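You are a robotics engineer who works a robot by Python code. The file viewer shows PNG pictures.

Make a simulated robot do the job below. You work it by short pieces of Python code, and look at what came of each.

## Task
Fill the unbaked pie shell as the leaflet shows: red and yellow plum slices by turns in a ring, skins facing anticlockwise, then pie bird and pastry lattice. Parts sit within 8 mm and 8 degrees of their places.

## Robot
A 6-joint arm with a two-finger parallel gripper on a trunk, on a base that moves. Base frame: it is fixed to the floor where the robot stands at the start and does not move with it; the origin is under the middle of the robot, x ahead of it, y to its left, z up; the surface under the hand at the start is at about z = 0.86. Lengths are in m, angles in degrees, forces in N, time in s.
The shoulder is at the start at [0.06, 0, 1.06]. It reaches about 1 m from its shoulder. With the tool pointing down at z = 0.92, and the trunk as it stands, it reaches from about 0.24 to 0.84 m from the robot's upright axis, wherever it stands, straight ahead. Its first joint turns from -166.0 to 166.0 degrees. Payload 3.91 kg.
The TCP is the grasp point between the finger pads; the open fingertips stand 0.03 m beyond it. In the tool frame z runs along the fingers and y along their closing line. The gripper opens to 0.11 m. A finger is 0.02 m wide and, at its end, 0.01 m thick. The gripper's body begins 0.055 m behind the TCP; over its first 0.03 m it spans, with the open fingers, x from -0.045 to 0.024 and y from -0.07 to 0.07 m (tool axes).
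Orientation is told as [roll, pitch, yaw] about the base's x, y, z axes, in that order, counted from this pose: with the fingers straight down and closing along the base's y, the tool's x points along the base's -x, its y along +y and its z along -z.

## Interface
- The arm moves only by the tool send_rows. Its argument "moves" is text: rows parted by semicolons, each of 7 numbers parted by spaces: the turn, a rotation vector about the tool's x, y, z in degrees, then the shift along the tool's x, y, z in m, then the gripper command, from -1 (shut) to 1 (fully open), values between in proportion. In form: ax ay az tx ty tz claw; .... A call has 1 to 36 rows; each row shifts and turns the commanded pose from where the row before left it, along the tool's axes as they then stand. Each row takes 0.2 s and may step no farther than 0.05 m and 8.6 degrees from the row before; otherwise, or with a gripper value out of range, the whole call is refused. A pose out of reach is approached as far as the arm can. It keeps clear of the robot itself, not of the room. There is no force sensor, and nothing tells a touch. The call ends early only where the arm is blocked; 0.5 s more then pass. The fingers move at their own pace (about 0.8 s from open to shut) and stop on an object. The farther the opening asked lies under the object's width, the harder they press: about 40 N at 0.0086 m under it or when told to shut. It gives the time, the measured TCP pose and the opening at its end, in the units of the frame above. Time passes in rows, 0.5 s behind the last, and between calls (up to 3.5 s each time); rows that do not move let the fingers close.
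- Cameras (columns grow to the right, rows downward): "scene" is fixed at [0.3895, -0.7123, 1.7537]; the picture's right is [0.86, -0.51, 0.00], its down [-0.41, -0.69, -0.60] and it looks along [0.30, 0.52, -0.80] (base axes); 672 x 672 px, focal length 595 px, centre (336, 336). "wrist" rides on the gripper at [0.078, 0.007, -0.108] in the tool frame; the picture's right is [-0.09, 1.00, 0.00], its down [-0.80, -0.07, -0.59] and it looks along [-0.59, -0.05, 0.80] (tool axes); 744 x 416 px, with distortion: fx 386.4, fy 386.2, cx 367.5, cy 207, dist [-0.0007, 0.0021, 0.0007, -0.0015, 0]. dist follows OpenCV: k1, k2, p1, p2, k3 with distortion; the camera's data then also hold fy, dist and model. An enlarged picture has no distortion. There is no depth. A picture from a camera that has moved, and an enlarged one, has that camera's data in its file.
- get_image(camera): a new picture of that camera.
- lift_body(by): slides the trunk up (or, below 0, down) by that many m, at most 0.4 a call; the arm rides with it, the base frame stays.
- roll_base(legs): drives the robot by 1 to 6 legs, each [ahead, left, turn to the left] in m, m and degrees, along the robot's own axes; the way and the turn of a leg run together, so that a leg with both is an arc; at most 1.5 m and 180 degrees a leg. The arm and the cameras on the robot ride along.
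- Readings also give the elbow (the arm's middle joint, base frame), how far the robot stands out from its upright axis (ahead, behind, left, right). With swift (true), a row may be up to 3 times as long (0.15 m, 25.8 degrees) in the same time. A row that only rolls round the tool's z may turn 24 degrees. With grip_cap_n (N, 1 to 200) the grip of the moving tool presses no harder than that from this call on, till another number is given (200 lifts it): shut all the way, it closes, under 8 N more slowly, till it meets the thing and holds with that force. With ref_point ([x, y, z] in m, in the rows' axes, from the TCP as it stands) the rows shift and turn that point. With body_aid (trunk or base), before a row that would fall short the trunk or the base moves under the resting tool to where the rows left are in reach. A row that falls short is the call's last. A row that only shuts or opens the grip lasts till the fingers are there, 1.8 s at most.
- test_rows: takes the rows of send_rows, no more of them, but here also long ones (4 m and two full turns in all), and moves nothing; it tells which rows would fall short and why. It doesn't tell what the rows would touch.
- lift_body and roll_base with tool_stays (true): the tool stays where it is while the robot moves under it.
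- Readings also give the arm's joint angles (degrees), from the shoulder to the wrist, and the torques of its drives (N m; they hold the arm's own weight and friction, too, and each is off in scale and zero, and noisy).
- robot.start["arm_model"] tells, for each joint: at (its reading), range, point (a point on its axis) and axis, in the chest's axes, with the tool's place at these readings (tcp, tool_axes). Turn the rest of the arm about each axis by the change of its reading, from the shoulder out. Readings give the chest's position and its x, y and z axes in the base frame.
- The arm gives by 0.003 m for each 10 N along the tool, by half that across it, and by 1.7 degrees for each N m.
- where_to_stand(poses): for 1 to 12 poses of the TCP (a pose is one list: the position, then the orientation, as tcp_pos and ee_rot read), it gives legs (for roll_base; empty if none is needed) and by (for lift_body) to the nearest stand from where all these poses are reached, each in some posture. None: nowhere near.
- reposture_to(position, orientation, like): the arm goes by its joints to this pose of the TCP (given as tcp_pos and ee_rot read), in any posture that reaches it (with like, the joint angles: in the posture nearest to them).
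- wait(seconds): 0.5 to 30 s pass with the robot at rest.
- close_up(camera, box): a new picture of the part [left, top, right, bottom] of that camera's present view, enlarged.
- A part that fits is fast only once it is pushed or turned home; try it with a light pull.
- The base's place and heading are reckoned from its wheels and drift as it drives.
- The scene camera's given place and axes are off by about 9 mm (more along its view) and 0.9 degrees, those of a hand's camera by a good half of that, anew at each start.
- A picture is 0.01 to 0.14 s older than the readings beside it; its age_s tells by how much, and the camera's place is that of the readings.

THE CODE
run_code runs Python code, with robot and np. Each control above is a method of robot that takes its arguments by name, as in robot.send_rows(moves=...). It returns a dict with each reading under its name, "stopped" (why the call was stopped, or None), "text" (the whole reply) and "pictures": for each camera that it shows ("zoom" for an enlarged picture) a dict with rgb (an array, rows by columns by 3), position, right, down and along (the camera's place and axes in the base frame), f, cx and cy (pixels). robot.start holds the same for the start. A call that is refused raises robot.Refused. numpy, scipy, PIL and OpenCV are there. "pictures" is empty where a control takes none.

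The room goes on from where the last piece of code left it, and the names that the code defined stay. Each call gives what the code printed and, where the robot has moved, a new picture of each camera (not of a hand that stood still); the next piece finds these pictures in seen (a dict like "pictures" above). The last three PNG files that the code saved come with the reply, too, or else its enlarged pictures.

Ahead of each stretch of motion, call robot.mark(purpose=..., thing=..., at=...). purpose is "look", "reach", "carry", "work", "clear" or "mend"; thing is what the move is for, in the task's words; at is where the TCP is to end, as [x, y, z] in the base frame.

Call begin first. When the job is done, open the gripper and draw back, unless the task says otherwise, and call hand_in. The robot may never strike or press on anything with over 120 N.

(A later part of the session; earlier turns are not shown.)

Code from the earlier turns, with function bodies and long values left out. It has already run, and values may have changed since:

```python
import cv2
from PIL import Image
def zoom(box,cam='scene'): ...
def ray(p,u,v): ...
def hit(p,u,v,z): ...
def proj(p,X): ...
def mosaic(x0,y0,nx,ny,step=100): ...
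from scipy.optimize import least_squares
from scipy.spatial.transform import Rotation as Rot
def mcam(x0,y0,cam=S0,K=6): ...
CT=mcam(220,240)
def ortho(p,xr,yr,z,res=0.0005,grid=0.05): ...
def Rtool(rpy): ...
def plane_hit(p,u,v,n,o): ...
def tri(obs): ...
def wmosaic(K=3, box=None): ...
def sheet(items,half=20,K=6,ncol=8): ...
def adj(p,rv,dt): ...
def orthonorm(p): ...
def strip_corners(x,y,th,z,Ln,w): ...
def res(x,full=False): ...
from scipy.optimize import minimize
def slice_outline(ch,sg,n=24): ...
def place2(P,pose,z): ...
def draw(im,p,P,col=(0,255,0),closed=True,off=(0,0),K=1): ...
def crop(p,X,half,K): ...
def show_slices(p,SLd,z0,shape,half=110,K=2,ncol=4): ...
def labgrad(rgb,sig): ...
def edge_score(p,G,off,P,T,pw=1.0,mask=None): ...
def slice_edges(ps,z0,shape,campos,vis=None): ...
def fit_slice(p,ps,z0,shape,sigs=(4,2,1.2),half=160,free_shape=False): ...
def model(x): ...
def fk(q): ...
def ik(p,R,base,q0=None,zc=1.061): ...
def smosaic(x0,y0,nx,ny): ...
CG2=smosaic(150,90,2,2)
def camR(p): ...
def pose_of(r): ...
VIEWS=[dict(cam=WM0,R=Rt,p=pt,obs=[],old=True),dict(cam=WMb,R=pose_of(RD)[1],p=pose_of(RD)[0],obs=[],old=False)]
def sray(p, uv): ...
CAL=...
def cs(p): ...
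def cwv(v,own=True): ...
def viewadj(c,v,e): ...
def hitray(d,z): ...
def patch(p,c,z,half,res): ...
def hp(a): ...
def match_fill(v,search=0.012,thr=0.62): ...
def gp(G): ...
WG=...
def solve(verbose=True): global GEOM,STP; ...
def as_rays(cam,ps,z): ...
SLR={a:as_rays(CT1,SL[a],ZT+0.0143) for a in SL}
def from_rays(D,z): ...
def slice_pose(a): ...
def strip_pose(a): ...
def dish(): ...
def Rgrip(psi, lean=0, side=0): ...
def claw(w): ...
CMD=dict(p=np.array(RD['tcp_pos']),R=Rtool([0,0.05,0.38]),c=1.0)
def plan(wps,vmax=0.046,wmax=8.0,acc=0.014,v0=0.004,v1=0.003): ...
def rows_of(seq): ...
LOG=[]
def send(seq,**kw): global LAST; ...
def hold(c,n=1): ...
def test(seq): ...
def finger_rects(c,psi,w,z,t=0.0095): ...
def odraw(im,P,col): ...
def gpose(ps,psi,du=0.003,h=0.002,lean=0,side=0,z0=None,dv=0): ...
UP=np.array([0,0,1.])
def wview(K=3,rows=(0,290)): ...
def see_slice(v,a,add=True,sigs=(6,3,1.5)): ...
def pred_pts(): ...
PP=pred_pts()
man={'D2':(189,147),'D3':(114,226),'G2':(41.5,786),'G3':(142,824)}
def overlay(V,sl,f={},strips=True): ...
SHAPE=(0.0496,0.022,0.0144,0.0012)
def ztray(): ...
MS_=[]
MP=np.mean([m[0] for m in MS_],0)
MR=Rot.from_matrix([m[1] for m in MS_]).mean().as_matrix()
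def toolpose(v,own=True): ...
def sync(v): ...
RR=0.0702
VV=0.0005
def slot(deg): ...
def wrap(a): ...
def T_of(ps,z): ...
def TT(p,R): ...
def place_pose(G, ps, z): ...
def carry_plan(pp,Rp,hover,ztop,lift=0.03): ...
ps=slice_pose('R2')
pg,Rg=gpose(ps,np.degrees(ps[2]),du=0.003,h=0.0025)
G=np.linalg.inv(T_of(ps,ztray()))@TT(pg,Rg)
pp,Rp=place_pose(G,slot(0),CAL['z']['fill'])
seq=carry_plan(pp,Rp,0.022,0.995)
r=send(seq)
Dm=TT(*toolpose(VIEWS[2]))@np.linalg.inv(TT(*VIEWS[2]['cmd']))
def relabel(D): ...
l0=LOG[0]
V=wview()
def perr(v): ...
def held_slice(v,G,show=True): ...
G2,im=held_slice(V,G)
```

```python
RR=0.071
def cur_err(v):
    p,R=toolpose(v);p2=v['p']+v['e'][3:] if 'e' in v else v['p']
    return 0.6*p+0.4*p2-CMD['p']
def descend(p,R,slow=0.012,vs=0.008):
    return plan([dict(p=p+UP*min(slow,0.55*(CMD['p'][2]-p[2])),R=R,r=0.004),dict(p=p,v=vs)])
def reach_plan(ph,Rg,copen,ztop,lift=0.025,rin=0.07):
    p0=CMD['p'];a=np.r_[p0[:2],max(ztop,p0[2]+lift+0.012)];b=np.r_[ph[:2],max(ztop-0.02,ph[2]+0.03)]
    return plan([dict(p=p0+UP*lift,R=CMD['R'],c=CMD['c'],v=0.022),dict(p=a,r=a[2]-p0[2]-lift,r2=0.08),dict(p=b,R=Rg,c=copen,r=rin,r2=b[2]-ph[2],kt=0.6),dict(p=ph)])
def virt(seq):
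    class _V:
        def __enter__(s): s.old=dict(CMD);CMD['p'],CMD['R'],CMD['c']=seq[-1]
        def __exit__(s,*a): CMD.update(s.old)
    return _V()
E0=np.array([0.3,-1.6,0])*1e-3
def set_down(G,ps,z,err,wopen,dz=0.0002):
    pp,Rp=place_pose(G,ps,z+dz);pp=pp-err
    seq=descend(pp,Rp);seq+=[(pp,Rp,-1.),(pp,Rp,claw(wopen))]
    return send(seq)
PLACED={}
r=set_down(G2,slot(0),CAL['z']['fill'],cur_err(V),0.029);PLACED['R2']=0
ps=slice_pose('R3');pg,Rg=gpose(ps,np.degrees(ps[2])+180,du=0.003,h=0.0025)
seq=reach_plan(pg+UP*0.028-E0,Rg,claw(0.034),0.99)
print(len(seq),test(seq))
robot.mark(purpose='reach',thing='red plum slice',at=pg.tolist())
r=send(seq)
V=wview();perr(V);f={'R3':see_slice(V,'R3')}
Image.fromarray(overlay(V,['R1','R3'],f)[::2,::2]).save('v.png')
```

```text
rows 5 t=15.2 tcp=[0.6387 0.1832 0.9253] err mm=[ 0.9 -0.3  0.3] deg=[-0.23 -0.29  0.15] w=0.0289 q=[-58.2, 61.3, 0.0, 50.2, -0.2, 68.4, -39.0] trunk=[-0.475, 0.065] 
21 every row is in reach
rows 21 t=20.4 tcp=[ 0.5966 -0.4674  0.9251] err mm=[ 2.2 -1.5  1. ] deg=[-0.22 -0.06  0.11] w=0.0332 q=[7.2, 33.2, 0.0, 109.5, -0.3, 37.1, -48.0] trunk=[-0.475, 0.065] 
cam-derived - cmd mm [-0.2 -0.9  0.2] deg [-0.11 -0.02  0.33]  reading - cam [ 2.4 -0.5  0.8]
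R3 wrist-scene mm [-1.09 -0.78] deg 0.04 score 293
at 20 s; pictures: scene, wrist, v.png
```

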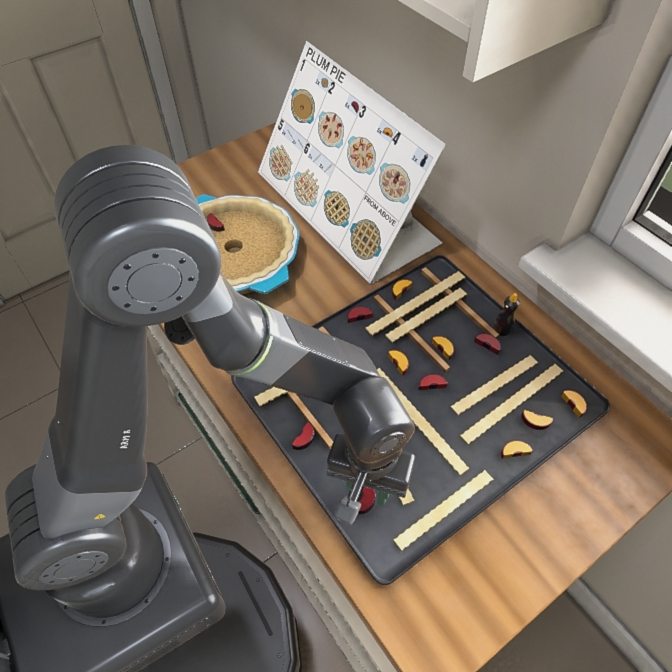

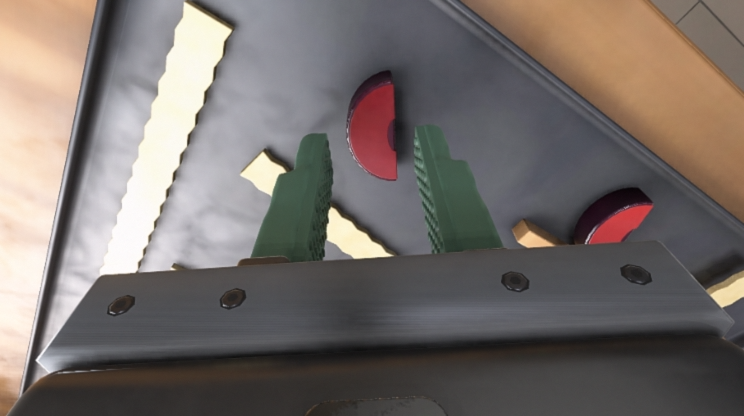

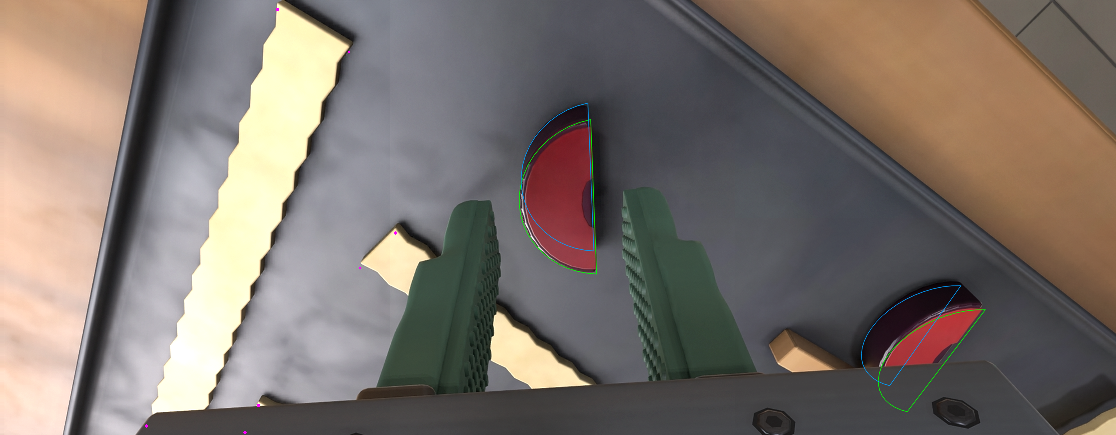

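```python
import inspect
def cam_err(v): return toolpose(v)[0]-CMD['p']
def pick(ps,psi,err,cap=12,wlim=(0.018,0.025),**kw):
    pg,Rg=gpose(ps,psi,**kw)
    G=np.linalg.inv(T_of(ps,ztray()))@TT(pg,Rg)
    pg=pg-err
    seq=descend(pg,Rg,slow=0.016,vs=0.011)+[(pg,Rg,-1.)]
    r=send(seq,grip_cap_n=cap)
    assert wlim[0]<r['gripper_width']<wlim[1]
    return G
def carry(G,ps,z,thing,hover=0.022,ztop=0.995,**kw):
    pp,Rp=place_pose(G,ps,z)
    seq=carry_plan(pp-E0,Rp,hover,ztop,**kw);t=test(seq);assert t=='every row is in reach',t
    robot.mark(purpose='carry',thing=thing,at=pp.tolist())
    return send(seq)
def local_pose(v,tsig=0.0012,rsig=0.002):
    """this view's pose error from its own matches, calibration fixed"""
    o=v['obs'];D=np.array([a[0] for a in o]);Z=np.array([CAL['z'][a[1]] for a in o]);uv=np.array([a[2] for a in o]);sg=np.array([a[3] for a in o])
    X=hitray(D,Z);c0=cwv(v,False)
    s=least_squares(lambda e:np.r_[((proj(viewadj(c0,v,e),X)-uv)/sg[:,None]).ravel(),e[:3]/rsig,e[3:]/tsig],np.zeros(6),x_scale=1e-3,loss='soft_l1',f_scale=2)
    v['e']=s.x;print('view e',np.degrees(s.x[:3]).round(2),(s.x[3:]*1e3).round(1),'true-cmd mm',(cam_err(v)*1e3).round(1))
cw=cwv(V)
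for a,uv in {'H3':(705,88),'H2':(555,1),'D2':(791,457),'D3':(722,527)}.items():
    p0=np.array([[uv]],np.float32);g=cv2.cvtColor(cw['rgb'],cv2.COLOR_RGB2GRAY)
    if a=='H2':continue
    q=cv2.cornerSubPix(g,p0.copy(),(7,7),(-1,-1),(3,30,0.01))[0,0];print(a,q)
    V['obs'].append((PP[a][0],PP[a][1],q.astype(float),2.))
err=cam_err(V);local_pose(V);VIEWS.append(V)
G=pick(f['R3'],np.degrees(f['R3'][2])+180,err,du=0.003,h=0.0025)
carry(G,slot(120),CAL['z']['fill'],'red plum slice')
V=wview();V['obs']+=match_fill(V,search=0.006);local_pose(V);VIEWS.append(V)
G2,im=held_slice(V,G)
Image.fromarray(im[100:800:2,700:1600:2]).save('v.png')
```

```text
H3 [698.0925   93.14418]
D2 [789.52386 454.7153 ]
D3 [719.61926 524.8707 ]
view e [ 0.   -0.05  0.06] [0.6 0.5 1.1] true-cmd mm [ 0.4 -0.4  1.3]
rows 4 t=22.7 tcp=[ 0.5942 -0.469   0.8958] err mm=[ 0.4 -1.6 -0.1] deg=[-0.21  0.08  0.17] w=0.0215 q=[7.6, 37.3, 0.0, 110.1, -0.2, 32.6, -48.5] trunk=[-0.475, 0.065] 
rows 19 t=27.6 tcp=[0.5895 0.0625 0.9477] err mm=[-0.8 -0.6  0. ] deg=[-0.28  0.04  0.06] w=0.0215 q=[-55.9, 46.0, 0.0, 77.7, -0.2, 56.4, 18.6] trunk=[-0.475, 0.065] 
fill matches 13 wrist-scene mm [-1.93 -1.93  0.  ]
view e [ 0.03  0.   -0.  ] [1.5 1.1 1.2] true-cmd mm [ 0.3 -1.   0. ]
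held slice vs expected (u,v) mm [-0.4  0.4] deg 1.5 score 147
at 28 s; pictures: scene, wrist, v.png
```

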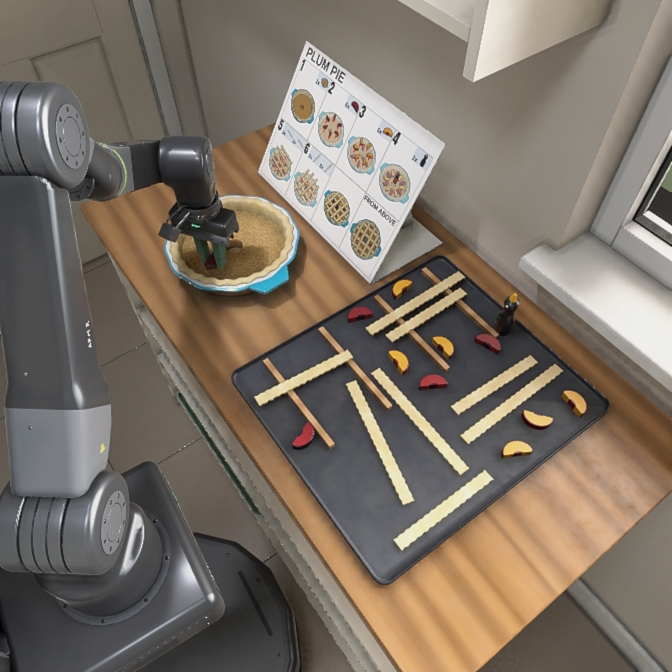

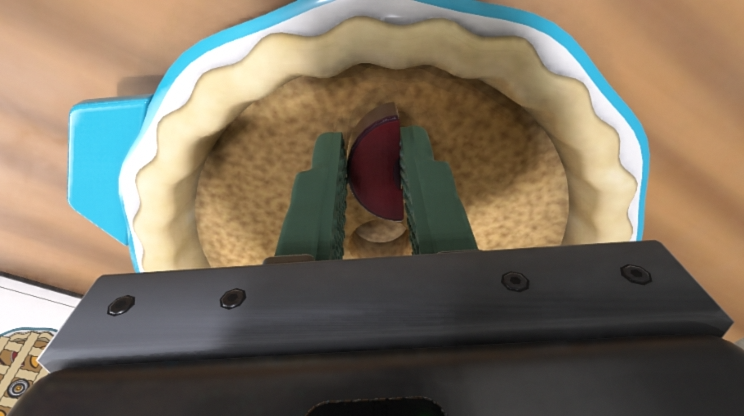

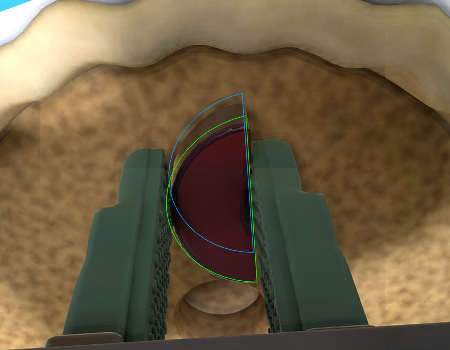

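```python
a=(255*(im[230:730,950:1300]/255.)**0.55).astype(np.uint8);b=(255*(V['cam']['rgb'][230:730,950:1300]/255.)**0.55).astype(np.uint8)
Image.fromarray(np.hstack([a,b])).save('v.png')
```

```text
at 28 s; pictures: v.png
```

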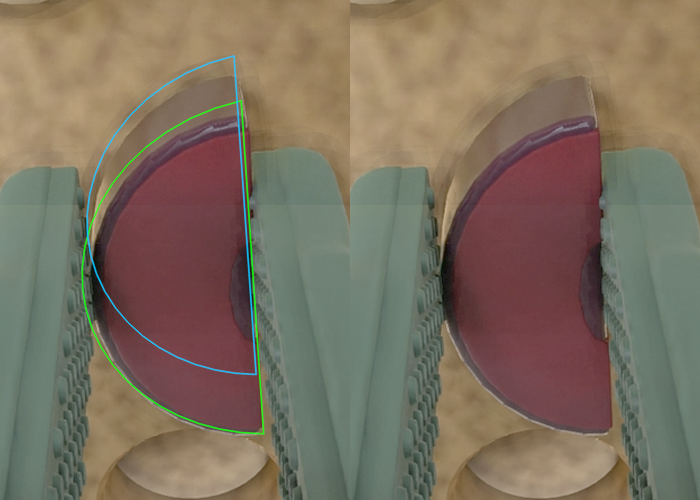

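```python
def fit_free(cw,ps,z,shape,sigs=(3,1.5)):
    uv=np.round(proj(cw,[ps[0],ps[1],z])).astype(int);half=330;off=np.maximum(uv-half,0)
    sub=cw['rgb'][off[1]:uv[1]+half,off[0]:uv[0]+half];sub=(255*(sub/255.)**0.7).astype(np.uint8)
    vis=slice_edges(ps,z,shape,cw['position'])[2];best=None
    c0=np.array([ps[0],ps[1],z+0.0144]);d=c0-cw['position'];d/=-d[2]
    Gs=[labgrad(sub,sg) for sg in sigs]
    for dz0 in (0,3,6,9):
        x=np.array([0,0,0,dz0],float)
        for sg,Gd in zip(sigs,Gs):
            def f(x):
                o=d*x[3]*1e-3
                P,T,_=slice_edges(ps+x[:3]*[1e-3,1e-3,.04]+[o[0],o[1],0],z+o[2],shape,cw['position'],vis);return -edge_score(cw,Gd,off,P,T,0.7)
            o=minimize(f,x,method='Nelder-Mead',options=dict(initial_simplex=x+np.vstack([np.zeros(4),np.diag([.5,.5,.5,2])*sg/3]),xatol=.01,fatol=1e-3));x=o.x
        if best is None or o.fun<best[0]: best=(o.fun,x)
    x=best[1];o=d*x[3]*1e-3
    return ps+x[:3]*[1e-3,1e-3,.04]+[o[0],o[1],0],z+o[2],-best[0]
tiles=[]
for i,a in ((2,'R2'),(4,'R3')):
    cw=cwv(VIEWS[i]);ps,z,sc=fit_free(cw,slice_pose(a),ztray(),SHAPE);print(a,'hover dz',round((z-ztray())*1e3,1),sc)
for i,Gx in ((3,np.linalg.inv(T_of(np.array([0,0,0.]),0))@TT(np.array([0.003,0,0.0325]),Rgrip(0))),(5,G)):
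    v=VIEWS[i];T=TT(*toolpose(v))@np.linalg.inv(Gx);ps0=np.array([T[0,3],T[1,3],np.arctan2(T[1,0],T[0,0])]);cw=cwv(v)
    ps,z,sc=fit_free(cw,ps0,T[2,3],SHAPE);print('held dz',round((z-T[2,3])*1e3,1),Rot.from_euler('z',-ps0[2]).apply(np.r_[(ps-ps0)[:2],0]).round(4),np.degrees(ps[2]-ps0[2]),sc)
    im=(255*(cw['rgb']/255.)**0.55).astype(np.uint8);o=slice_outline(*SHAPE[:2]);draw(im,cw,place2(o,ps,z+SHAPE[2]));draw(im,cw,place2(o,ps,z),(0,160,255));tiles.append(im[230:730,950:1300])
Image.fromarray(np.hstack(tiles)).save('v.png')
it=[]
for i,(l,r_) in {1:((695,422),(1542,356)),2:((971,402),(1257,379)),4:((979,401),(1248,380))}.items():
    it+=[(VIEWS[i]['cam']['rgb'],l,f'{i}L'),(VIEWS[i]['cam']['rgb'],r_,f'{i}R')]
Image.fromarray((255*(sheet(it,half=24,K=5,ncol=6)/255.)**0.6).astype(np.uint8)).save('wc.png')
```

```text
R2 hover dz -0.4 263.685684988897
R3 hover dz 1.8 283.36473025171836
held dz 2.9 [-0.0016  0.0005  0.    ] 0.08332484381424424 198.84317546813193
held dz -0.1 [-0.0022  0.      0.    ] 0.5402486563087872 208.26718921384645
at 28 s; pictures: v.png, wc.png
```

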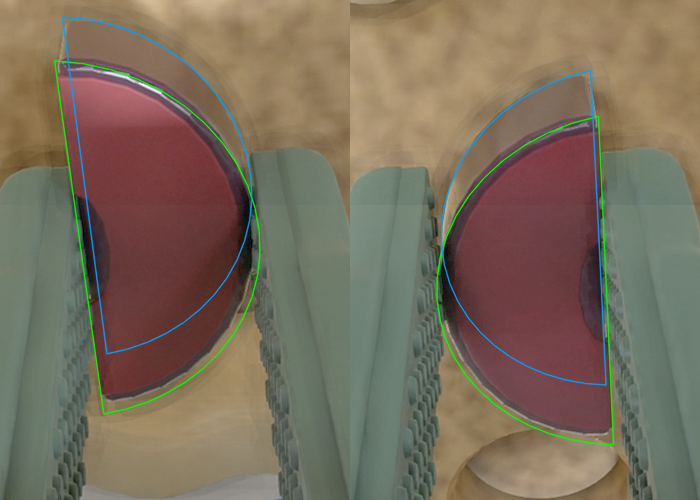

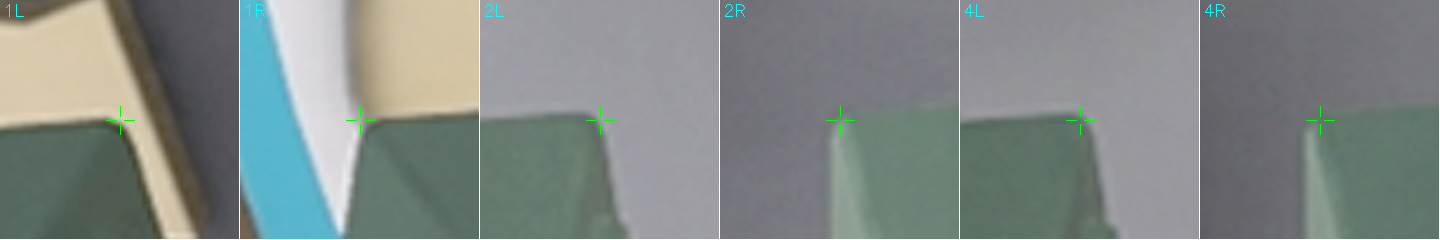

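```python
g1=0.0555
WG[:4]=[(lambda G:(G[0],-g1,G[1]),(695,421.5)),(lambda G:(-G[0],-g1,G[1]),(735,542)),(lambda G:(G[0],g1,G[1]),(1542,356)),(lambda G:(-G[0],g1,G[1]),(1523,485))]
WG+=[(lambda G:(G[0],-0.0186,G[1]),(971,400.5)),(lambda G:(G[0],0.0186,G[1]),(1255.3,379))]*2+WG[0:1]+WG[2:3]
solve()
E0=np.array([0.3,-1.2,0.2])*1e-3
def reach(ps,psi,thing,wopen=0.033,hover=0.028,ztop=0.99,**kw):
    pg,Rg=gpose(ps,psi,**kw)
    seq=reach_plan(pg+UP*hover-E0,Rg,claw(wopen),ztop);t=test(seq);assert t=='every row is in reach',t
    robot.mark(purpose='reach',thing=thing,at=pg.tolist())
    return send(seq)
def look_slice(a,others=(),save=True):
    global V,err
    V=wview();ps=see_slice(V,a);err=cam_err(V)
    im=overlay(V,[a]+list(others),{a:ps})
    if save: Image.fromarray((255*(im[:,560:1700]/255.)**0.75).astype(np.uint8)).resize((570,435),Image.LANCZOS).save('v.png')
    local_pose(V);VIEWS.append(V)
    return ps
set_down(G,slot(120),CAL['z']['fill'],cam_err(V),0.029);PLACED['R3']=120
ps=slice_pose('R1');reach(ps,np.degrees(ps[2])+180,'red plum slice',du=0.004,h=0.0025)
ps=look_slice('R1')
```

```text
cost 42.7 rms [0.15 0.34 0.83 0.18 0.59 0.17]
scene [-0.79  0.91 -0.85] [ -0.4 -12.    1.2] wrist [-0.39 -0.2  -0.42] [-1.4 -3.7 -1.3] sd [0.3 0.2 1. ]
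{'fs': np.float64(0.8671), 'rs': np.float64(0.879), 'rail': np.float64(0.8745), 'fill': np.float64(0.893), 'sl': np.float64(0.8777)} sd [0.001  0.001  0.001  0.001  0.0011] geom [ 0.0097  0.0301  0.0227  0.0548 -0.0551 -0.0738  0.0098] strip [0.2312 0.1852 0.0194]
hole [0.6484 0.1069 0.893 ]
  e [-0.01  0.01  0.07] [-0.5 -0.3 -0.2]
  e [ 0.    0.01 -0.03] [-0.5 -0.2 -0.1]
  e [-0.   -0.04  0.04] [0.4 0.1 0.5]
  e [ 0.04 -0.01 -0.01] [1.  0.8 0.7]
rows 5 t=29.1 tcp=[0.5909 0.0616 0.9263] err mm=[ 0.6 -0.9  0.2] deg=[-0.28  0.04  0.05] w=0.029 q=[-55.8, 47.9, 0.0, 78.4, -0.2, 53.8, 18.5] trunk=[-0.475, 0.065] 
rows 15 t=33.0 tcp=[ 0.5628 -0.3279  0.9233] err mm=[-0.4 -0.5 -0.3] deg=[-0.18  0.13 -0.08] w=0.0331 q=[-15.9, 29.9, 0.0, 117.0, 0.0, 33.3, -10.7] trunk=[-0.475, 0.065] 
R1 wrist-scene mm [ 0.22 -1.04] deg -0.23 score 318
view e [ 0.01 -0.01  0.02] [-0.8  0.8  1.1] true-cmd mm [-0.8 -0.7  0.9]
at 33 s; pictures: scene, wrist, v.png
```

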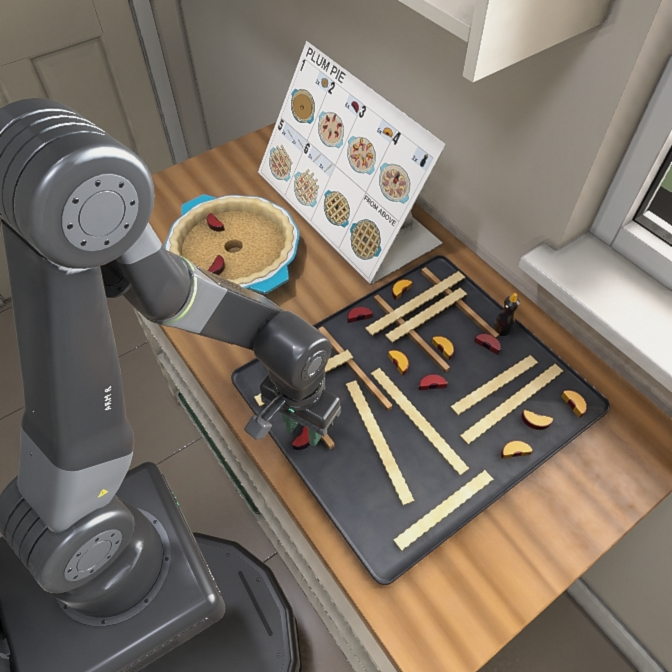

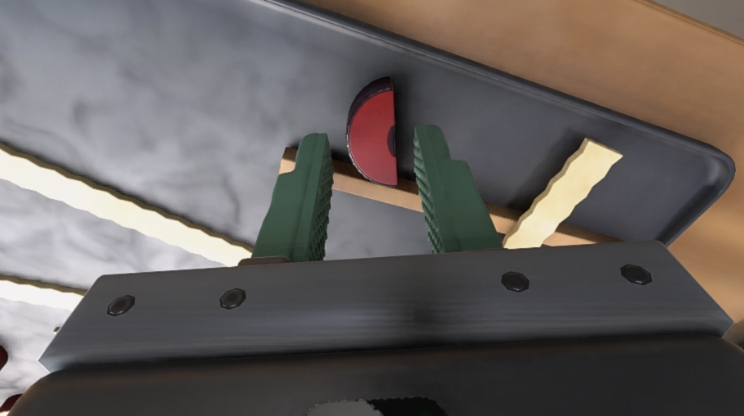

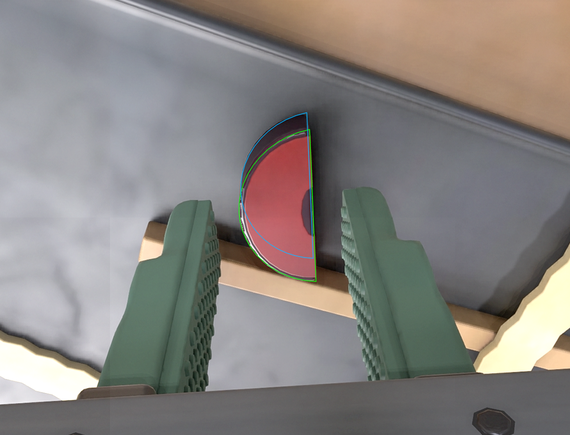

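```python
def dish_cam():
    z=zoom([160,172,306,318]);return z
def check_dish(show=True,keys=None):
    z=cs(dish_cam());zf=CAL['z']['fill'];im=z['rgb'].copy();o=slice_outline(*SHAPE[:2]);out={}
    for a,deg in PLACED.items():
        if keys and a not in keys: continue
        t=slot(deg);ps,_,sc=fit_slice(z,t,zf,SHAPE,sigs=(3,1.8,1.1),half=90)
        d=Rot.from_euler('z',-t[2]).apply(np.r_[(ps-t)[:2],0]);out[a]=ps
        print(' ',a,deg,'radial,tang mm',(d[:2]*1e3).round(1),'deg',np.degrees(ps[2]-t[2]).round(1),'score',round(sc))
        draw(im,z,place2(o,ps,zf+SHAPE[2]))
    if show: Image.fromarray(im[60:580]).save('d.png')
    return out
check_dish()
G=pick(ps,np.degrees(ps[2])+180,err,du=0.004,h=0.0025)
carry(G,slot(60),CAL['z']['fill'],'red plum slice')
def look_dish():
    global V
    V=wview();m=match_fill(V,search=0.006);V['obs']+=m
    if len(m)>=3: local_pose(V);VIEWS.append(V);return cam_err(V)
    print('few matches');return 0.5*(cur_err_(V)+E0)
def cur_err_(v): return 0.5*(toolpose(v)[0]+v['p'])-CMD['p']
err=look_dish()
```

```text
R2 0 radial,tang mm [ 2.1 -0.8] deg 0.3 score 402
  R3 120 radial,tang mm [-5.3  0.7] deg 0.4 score 342
rows 4 t=35.9 tcp=[ 0.5629 -0.328   0.8972] err mm=[-0.8  0.2  1.1] deg=[0.   0.   0.04] w=0.0212 q=[-15.6, 34.3, 0.0, 117.8, -0.1, 27.9, -10.9] trunk=[-0.475, 0.065] 
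rows 18 t=40.5 tcp=[0.5759 0.1353 0.9495] err mm=[-2.7 -0.8  2.2] deg=[0.   0.   0.15] w=0.0212 q=[-60.7, 50.8, 0.0, 67.6, 0.0, 61.5, 83.3] trunk=[-0.475, 0.065] 
fill matches 10 wrist-scene mm [0.27 1.17 0.  ]
view e [-0.01  0.01 -0.  ] [-0.3 -1.2  0.2] true-cmd mm [-1.6 -1.9  1.4]
at 41 s; pictures: scene, wrist, d.png
```

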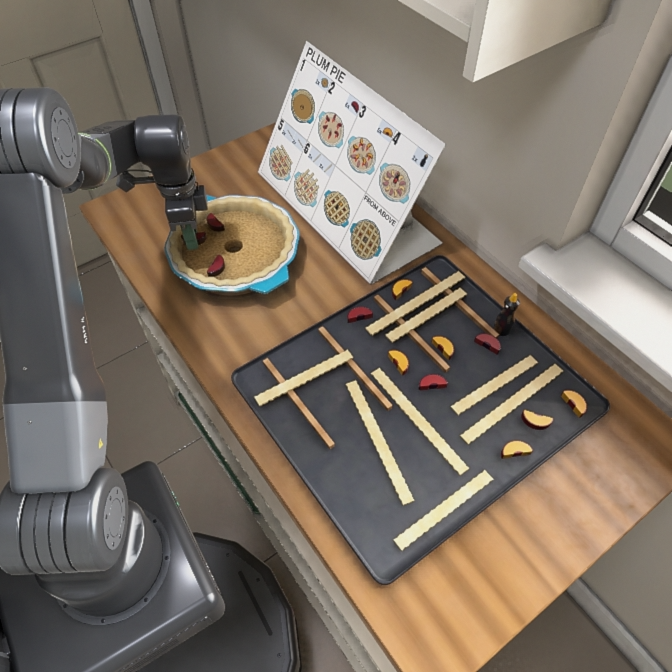

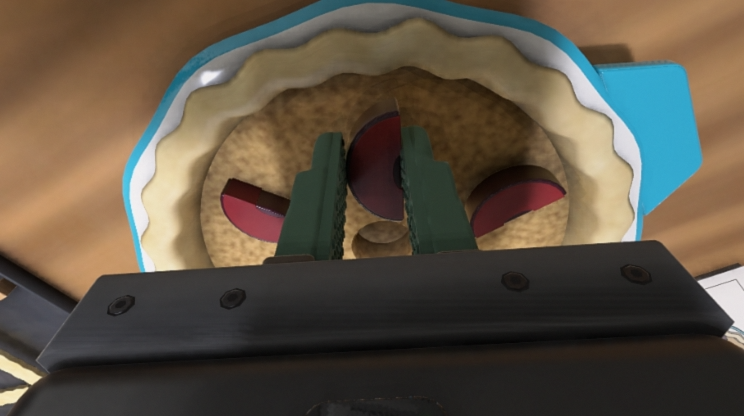

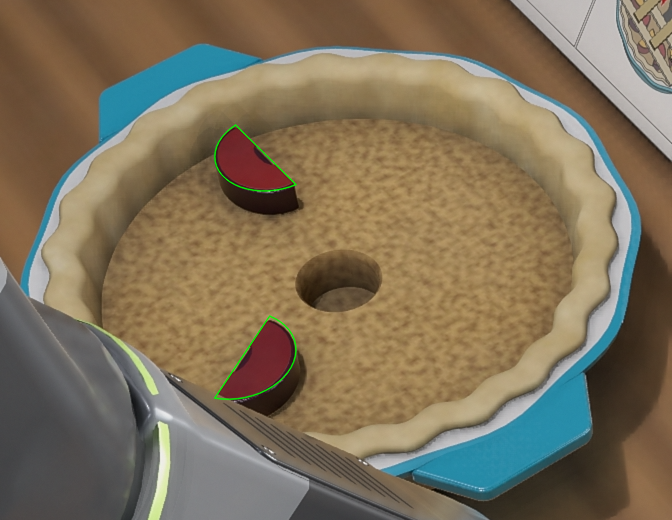

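```python
cw=cwv(V);im=(255*(cw['rgb']/255.)**0.6).astype(np.uint8);o=slice_outline(*SHAPE[:2]);zf=CAL['z']['fill']
for a,deg in PLACED.items():
    draw(im,cw,place2(o,slot(deg),zf+SHAPE[2]));draw(im,cw,place2(o,slot(deg),zf),(0,160,255))
T=TT(*toolpose(V))@np.linalg.inv(G);ps0=np.array([T[0,3],T[1,3],np.arctan2(T[1,0],T[0,0])])
draw(im,cw,place2(o,ps0,T[2,3]+SHAPE[2]));draw(im,cw,place2(o,ps0,T[2,3]),(0,160,255))
c,phi=dish();t=np.linspace(0,2*np.pi,90)
for rad in (0.0186,0.1025): draw(im,cw,np.c_[c[0]+rad*np.cos(t),c[1]+rad*np.sin(t),np.full(90,zf)],(255,255,0))
Image.fromarray(im[150:830,550:1800]).save('v.png')
```

```text
at 41 s; pictures: v.png
```

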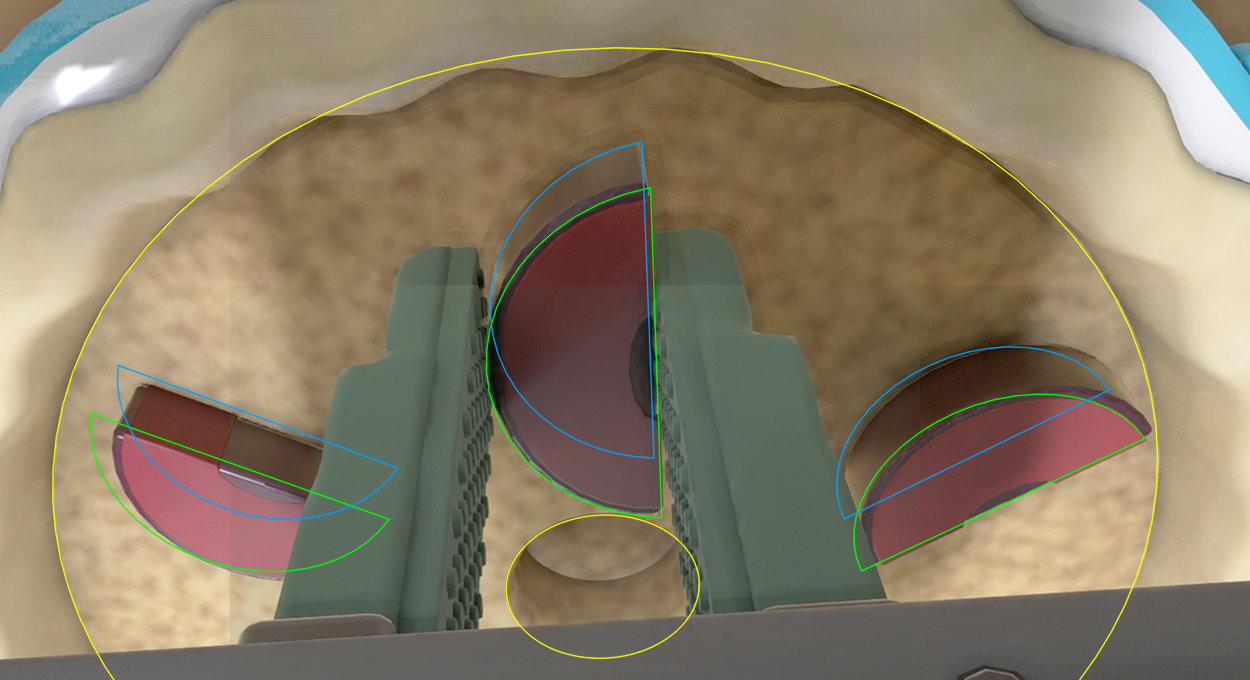

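```python
set_down(G,slot(60),CAL['z']['fill'],err,0.029);PLACED['R1']=60
E0=np.array([0.0,-1.0,0.5])*1e-3
ps=slice_pose('R5');reach(ps,np.degrees(ps[2]),'red plum slice',du=0.002,h=0.0025)
ps=look_slice('R5',['Y2','Y3'])
PP_=check_dish()
```

```text
rows 5 t=41.8 tcp=[0.581  0.1368 0.9266] err mm=[ 0.5 -0.1  2.3] deg=[-0.09  0.04  0.15] w=0.0294 q=[-60.5, 53.0, 0.0, 67.6, 0.0, 59.4, 83.0] trunk=[-0.475, 0.065] 
rows 19 t=47.1 tcp=[ 0.8082 -0.349   0.9261] err mm=[-0.2 -1.2  2.8] deg=[-0.14  0.18  0.03] w=0.0322 q=[-6.9, 50.4, 0.0, 73.3, -0.2, 56.3, 32.4] trunk=[-0.475, 0.065] 
R5 wrist-scene mm [-0.82  0.23] deg -0.14 score 254
view e [-0.   -0.01  0.01] [0.2 0.1 1.3] true-cmd mm [-0.9 -1.3  2.3]
  R2 0 radial,tang mm [  8.6 -12.5] deg -80.2 score 80
  R3 120 radial,tang mm [ 4.5 -1.2] deg 11.0 score 86
  R1 60 radial,tang mm [-22.2   7.3] deg 119.8 score 95
at 47 s; pictures: scene, wrist, v.png, d.png
```

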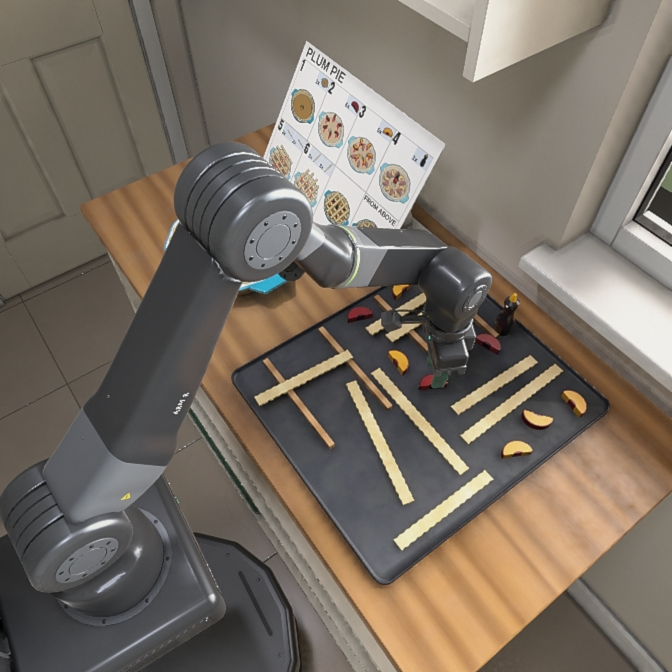

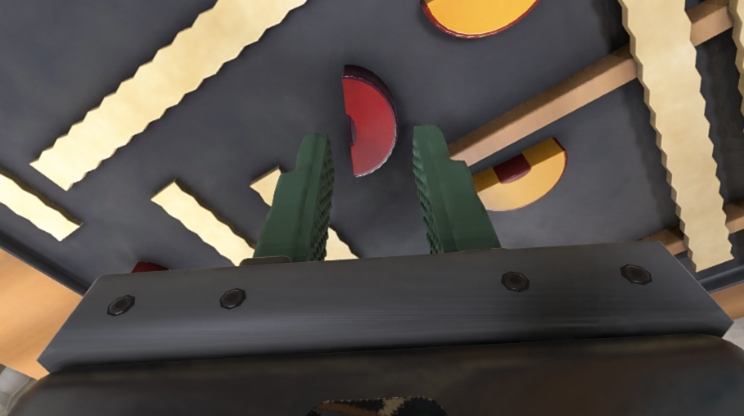

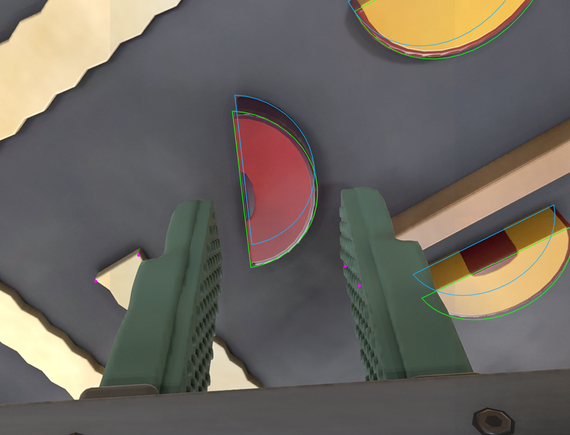

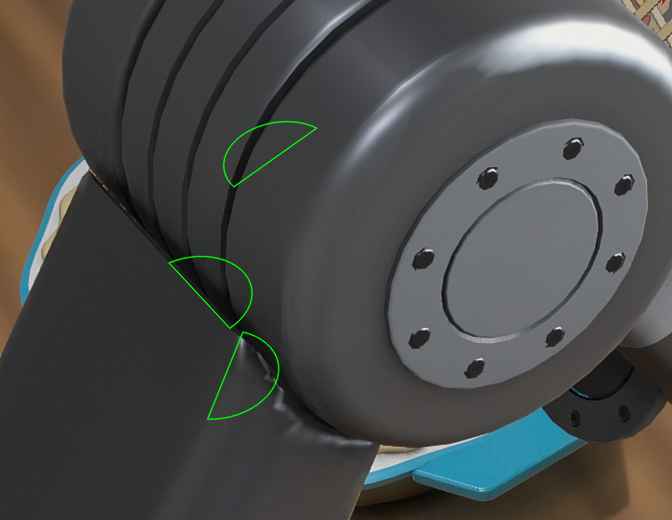

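```python
def dish_overlay(G=None,crop=(150,830,500,1800),sc=0.6):
    cw=cwv(V);im=(255*(cw['rgb']/255.)**0.65).astype(np.uint8);o=slice_outline(*SHAPE[:2]);zf=CAL['z']['fill']
    def dr(P,col):
        if ((P-cw['position'])@cw['along']).min()>0.03: draw(im,cw,P,col)
    for a,deg in PLACED.items(): dr(place2(o,slot(deg),zf+SHAPE[2]),(0,255,0))
    if G is not None:
        T=TT(*toolpose(V))@np.linalg.inv(G);ps0=np.array([T[0,3],T[1,3],np.arctan2(T[1,0],T[0,0])])
        dr(place2(o,ps0,T[2,3]+SHAPE[2]),(0,255,255))
    im=im[crop[0]:crop[1],crop[2]:crop[3]]
    Image.fromarray(im).resize((int(im.shape[1]*sc),int(im.shape[0]*sc)),Image.LANCZOS).save('v.png')
G=pick(ps,np.degrees(ps[2]),err,du=0.002,h=0.0025)
E0=np.array([-0.5,-1.0,2.0])*1e-3
carry(G,slot(240),CAL['z']['fill'],'red plum slice')
err=look_dish();dish_overlay(G,crop=(0,830,500,1800))
```

```text
rows 4 t=49.3 tcp=[ 0.8084 -0.3484  0.8956] err mm=[-0.2 -1.1  0.7] deg=[0.08 0.18 0.16] w=0.0211 q=[-6.8, 53.0, 0.0, 73.9, 0.1, 53.2, 32.1] trunk=[-0.475, 0.065] 
rows 17 t=53.8 tcp=[0.716  0.0779 0.9477] err mm=[-0.6 -2.7  2.2] deg=[-0.32  0.02 -0.35] w=0.0211 q=[-47.4, 56.9, 0.0, 55.6, -0.2, 67.6, 70.4] trunk=[-0.475, 0.065] 
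fill matches 21 wrist-scene mm [-0.12  0.71  0.  ]
view e [-0.02  0.    0.04] [ 0.3 -0.8 -0.4] true-cmd mm [-0.6 -2.   0.2]
at 54 s; pictures: scene, wrist, v.png
```

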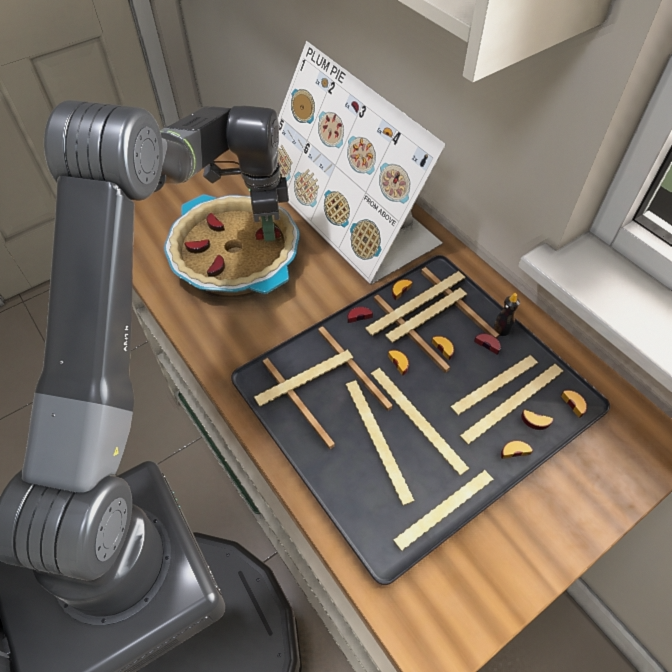

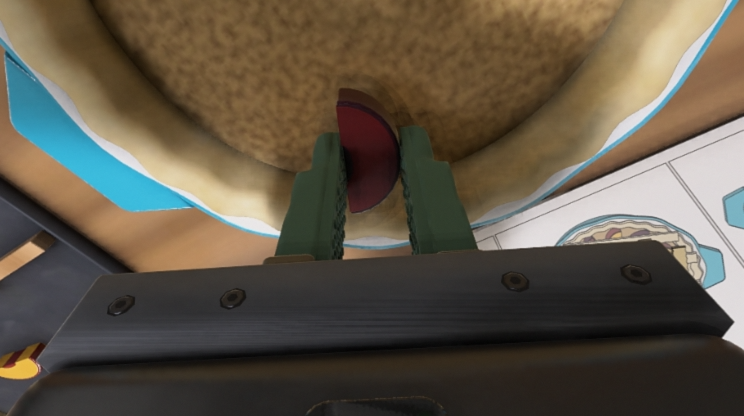

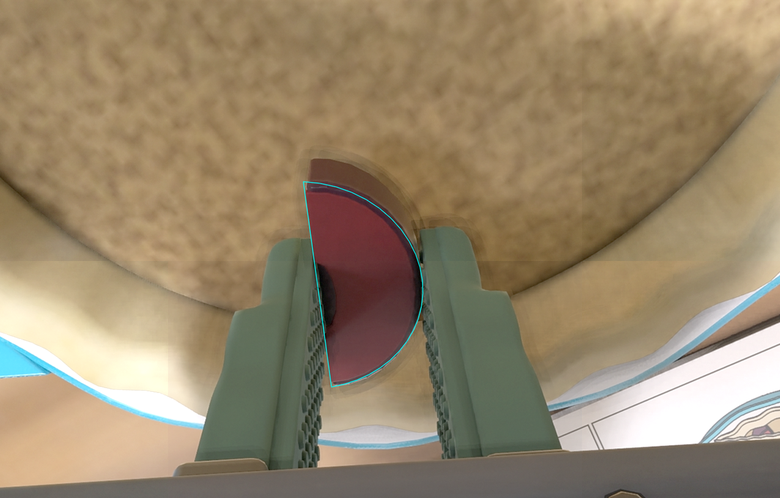

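```python
PP_=check_dish(show=False)
tiles=[]
for cam,zz in ((cwv(VIEWS[1]),0.870),(cs(CT),0.8635),(cs(CT),0.870)):
    xr=(0.74,0.92);yr=(-0.19,-0.10);res_=0.00025
    im=ortho(cam,xr,yr,zz,res=res_,grid=0.01);im=(255*(im/255.)**0.55).astype(np.uint8)
    im=ortho(cam,xr,yr,zz,res=res_,grid=0);im=(255*(np.clip(im/160.,0,1))**0.7).astype(np.uint8)
    for a,du in (('R4',-0.001),('Y1',0.004)):
        ps=slice_pose(a);odraw(im,place2(slice_outline(*SHAPE[:2]),ps,0),(0,255,255))
        for F in finger_rects(place2(np.array([[du,0]]),ps,0)[0],np.degrees(ps[2]),0.029,0): odraw(im,F,(0,255,0))
    tiles.append(im)
Image.fromarray(np.hstack(tiles)).save('v.png')
```

```text
R2 0 radial,tang mm [ 2.2 -0.9] deg 0.1 score 386
  R3 120 radial,tang mm [-4.4  0.6] deg 0.7 score 356
  R1 60 radial,tang mm [-0.6 -1.8] deg 0.4 score 444
at 54 s; pictures: v.png
```

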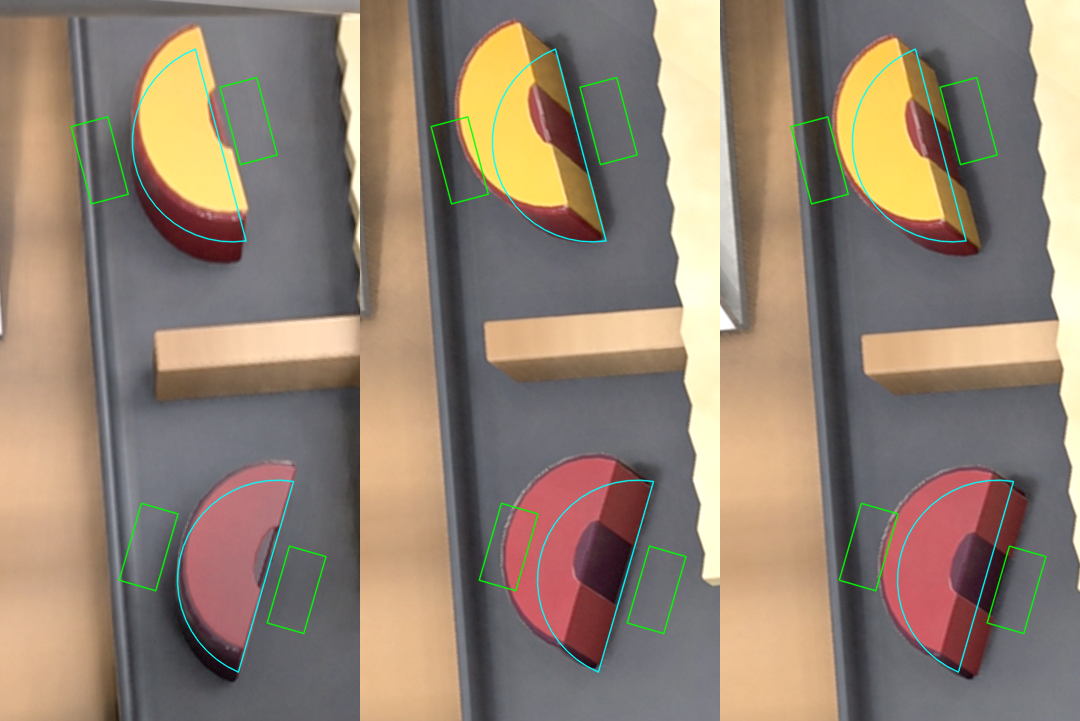

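```python
v1=VIEWS[1];p1,R1_=toolpose(v1);cg=cs(CG2)
for uv in [(888,535),(836,474),(897,640)]: print('conn',(R1_.T@(plane_hit(cg,*uv,R1_[:,0],p1+R1_@[-0.045,0,0])-p1)).round(4))
for uv in [(716,698),(886,648),(724,790)]: print('housing',(R1_.T@(plane_hit(cg,*uv,R1_[:,1],p1+R1_@[0,-0.054,0])-p1)).round(4))
for uv in [(222,548),(320,655),(390,590),(300,483),(245,612)]: print('cam',(R1_.T@(plane_hit(cg,*uv,R1_[:,1],p1+R1_@[0,0.007,0])-p1)).round(4))
set_down(G,slot(240),CAL['z']['fill'],err,0.029);PLACED['R5']=240
E0=np.array([-0.5,-1.5,1.0])*1e-3
ps=slice_pose('R4');reach(ps,np.degrees(ps[2]),'red plum slice',wopen=0.030,du=0.003,h=0.0065,hover=0.025)
ps=look_slice('R4',['Y1'])
```

```text
conn [-0.045  -0.0119 -0.089 ]
conn [-0.045   0.0124 -0.0898]
conn [-0.045  -0.0127 -0.0585]
housing [ 0.0205 -0.054  -0.103 ]
housing [-0.0211 -0.054  -0.0976]
housing [ 0.0214 -0.054  -0.0768]
cam [ 0.1011  0.007  -0.1362]
cam [ 0.0861  0.007  -0.1003]
cam [ 0.0675  0.007  -0.11  ]
cam [ 0.0816  0.007  -0.1447]
cam [ 0.0998  0.007  -0.1186]
rows 5 t=55.0 tcp=[0.7166 0.0806 0.9263] err mm=[-0.1 -1.   0.8] deg=[-0.04 -0.09 -0.25] w=0.029 q=[-47.4, 58.4, 0.0, 56.2, 0.0, 65.1, 70.4] trunk=[-0.475, 0.065] 
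rows 12 t=58.0 tcp=[ 0.7824 -0.1568  0.9248] err mm=[ 0.  -1.7  1. ] deg=[-0.29  0.08  0.01] w=0.029 q=[-26.1, 51.3, 0.0, 71.4, -0.2, 57.4, 42.7] trunk=[-0.475, 0.065] 
R4 wrist-scene mm [-0.16  0.32] deg -0.06 score 200
view e [-0.   -0.01  0.01] [-0.4 -0.1  1.2] true-cmd mm [-1.  -1.   2.7]
at 58 s; pictures: scene, wrist, v.png
```

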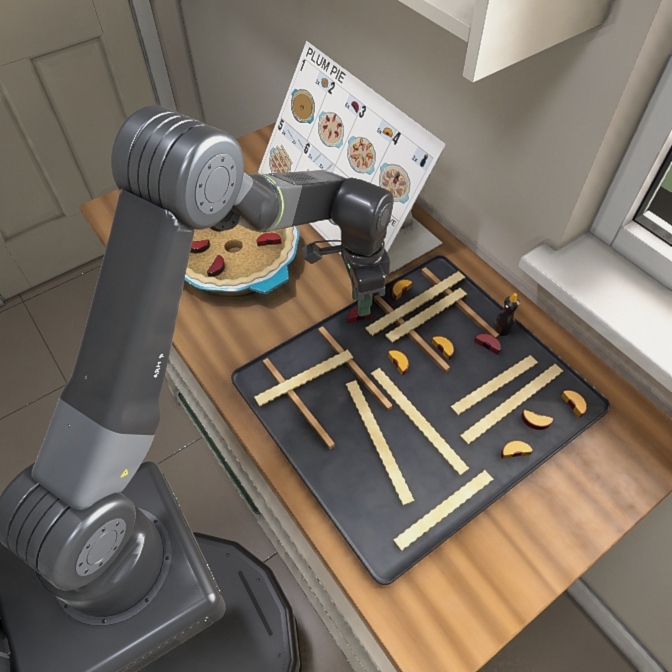

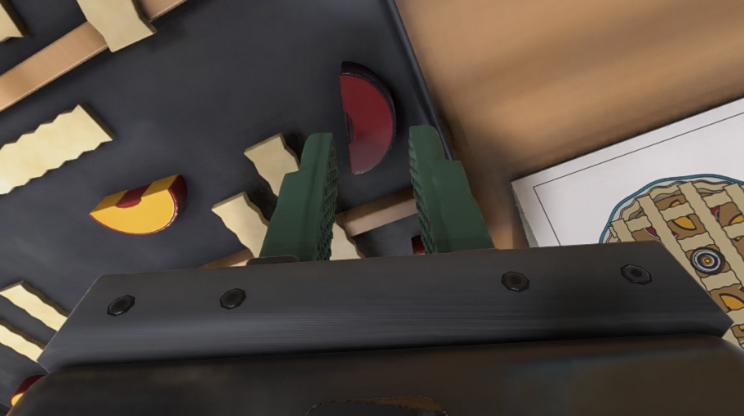

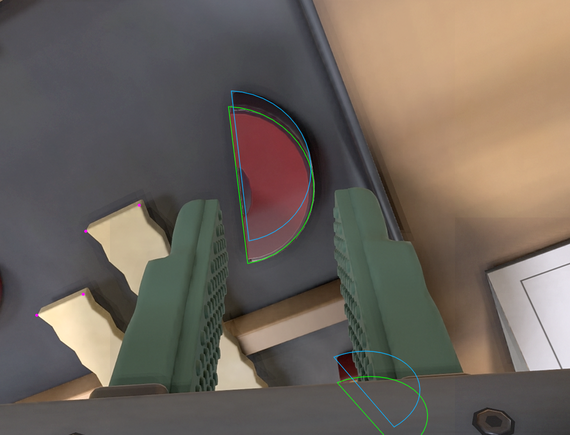

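```python
for a in SLR:
    ps_=slice_pose(a);P=place2(np.array([[0.02,0],[-0.02,0]]),ps_,CAL['z']['sl']);old=SLR[a]
    new=np.array([sray(CT,u) for u in proj(cs(CT),P)])
    for v in VIEWS:
        for i,o_ in enumerate(v['obs']):
            for j in range(2):
                if o_[1]=='sl' and np.allclose(o_[0],old[j]): v['obs'][i]=(new[j],'sl',o_[2],2.0)
    SLR[a]=new
def add_corners(v,keys,win=6,maxd=9):
    cw=cwv(v);g=cv2.cvtColor(cw['rgb'],cv2.COLOR_RGB2GRAY);it=[]
    for a in keys:
        uv=proj(cw,hitray(PP[a][0],CAL['z'][PP[a][1]]));it.append((cw['rgb'],uv,a));print(a,uv.round(1))
    return it
G=pick(ps,np.degrees(ps[2]),err,du=0.003,h=0.0065)
carry(G,slot(300),CAL['z']['fill'],'red plum slice',ztop=0.998)
err=look_dish();dish_overlay(G,crop=(0,830,500,1800))
solve()
err=cam_err(V);print(err)
```

```text
rows 4 t=60.2 tcp=[ 0.7833 -0.1562  0.8993] err mm=[ 1.  -0.7  0.9] deg=[-0.16  0.15  0.07] w=0.0212 q=[-25.9, 53.5, 0.0, 72.0, 0.0, 54.5, 42.4] trunk=[-0.475, 0.065] 
rows 15 t=63.7 tcp=[0.7078 0.1523 0.9504] err mm=[ 0.6 -1.7 -0.1] deg=[ 0.1   0.2  -0.25] w=0.0212 q=[-51.9, 62.4, 0.0, 43.5, 0.2, 74.0, 14.8] trunk=[-0.475, 0.065] 
fill matches 16 wrist-scene mm [ 0.84 -0.97  0.  ]
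view e [ 0.03  0.02 -0.08] [-0.5  1.  -0.9] true-cmd mm [-0.4 -3.1 -0.6]
cost 51.7 rms [0.15 0.32 0.67 0.18 0.45 0.17 0.37 0.32 0.25 0.23 0.12 0.27]
scene [-0.79  0.9  -0.88] [ -0.8 -11.9   1.3] wrist [-0.38 -0.2  -0.38] [-1.6 -3.6 -1.1] sd [0.3 0.2 1. ]
{'fs': np.float64(0.8668), 'rs': np.float64(0.8788), 'rail': np.float64(0.8743), 'fill': np.float64(0.8928), 'sl': np.float64(0.8776)} sd [0.001 0.001 0.001 0.001 0.001] geom [ 0.0097  0.0301  0.0226  0.0547 -0.0549 -0.0736  0.01  ] strip [0.2314 0.1853 0.0194]
hole [0.6487 0.1071 0.8928]
  e [-0.   -0.01  0.  ] [ 0.5 -0.1  0.2]
  e [-0.02 -0.    0.04] [ 0.3 -0.5 -0.2]
  e [-0.01 -0.    0.  ] [ 0.1 -0.2  0.1]
  e [ 0.04  0.02 -0.06] [-0.4  1.  -0.6]
[-0.00025585 -0.00309579 -0.0004045 ]
at 64 s; pictures: scene, wrist, v.png
```

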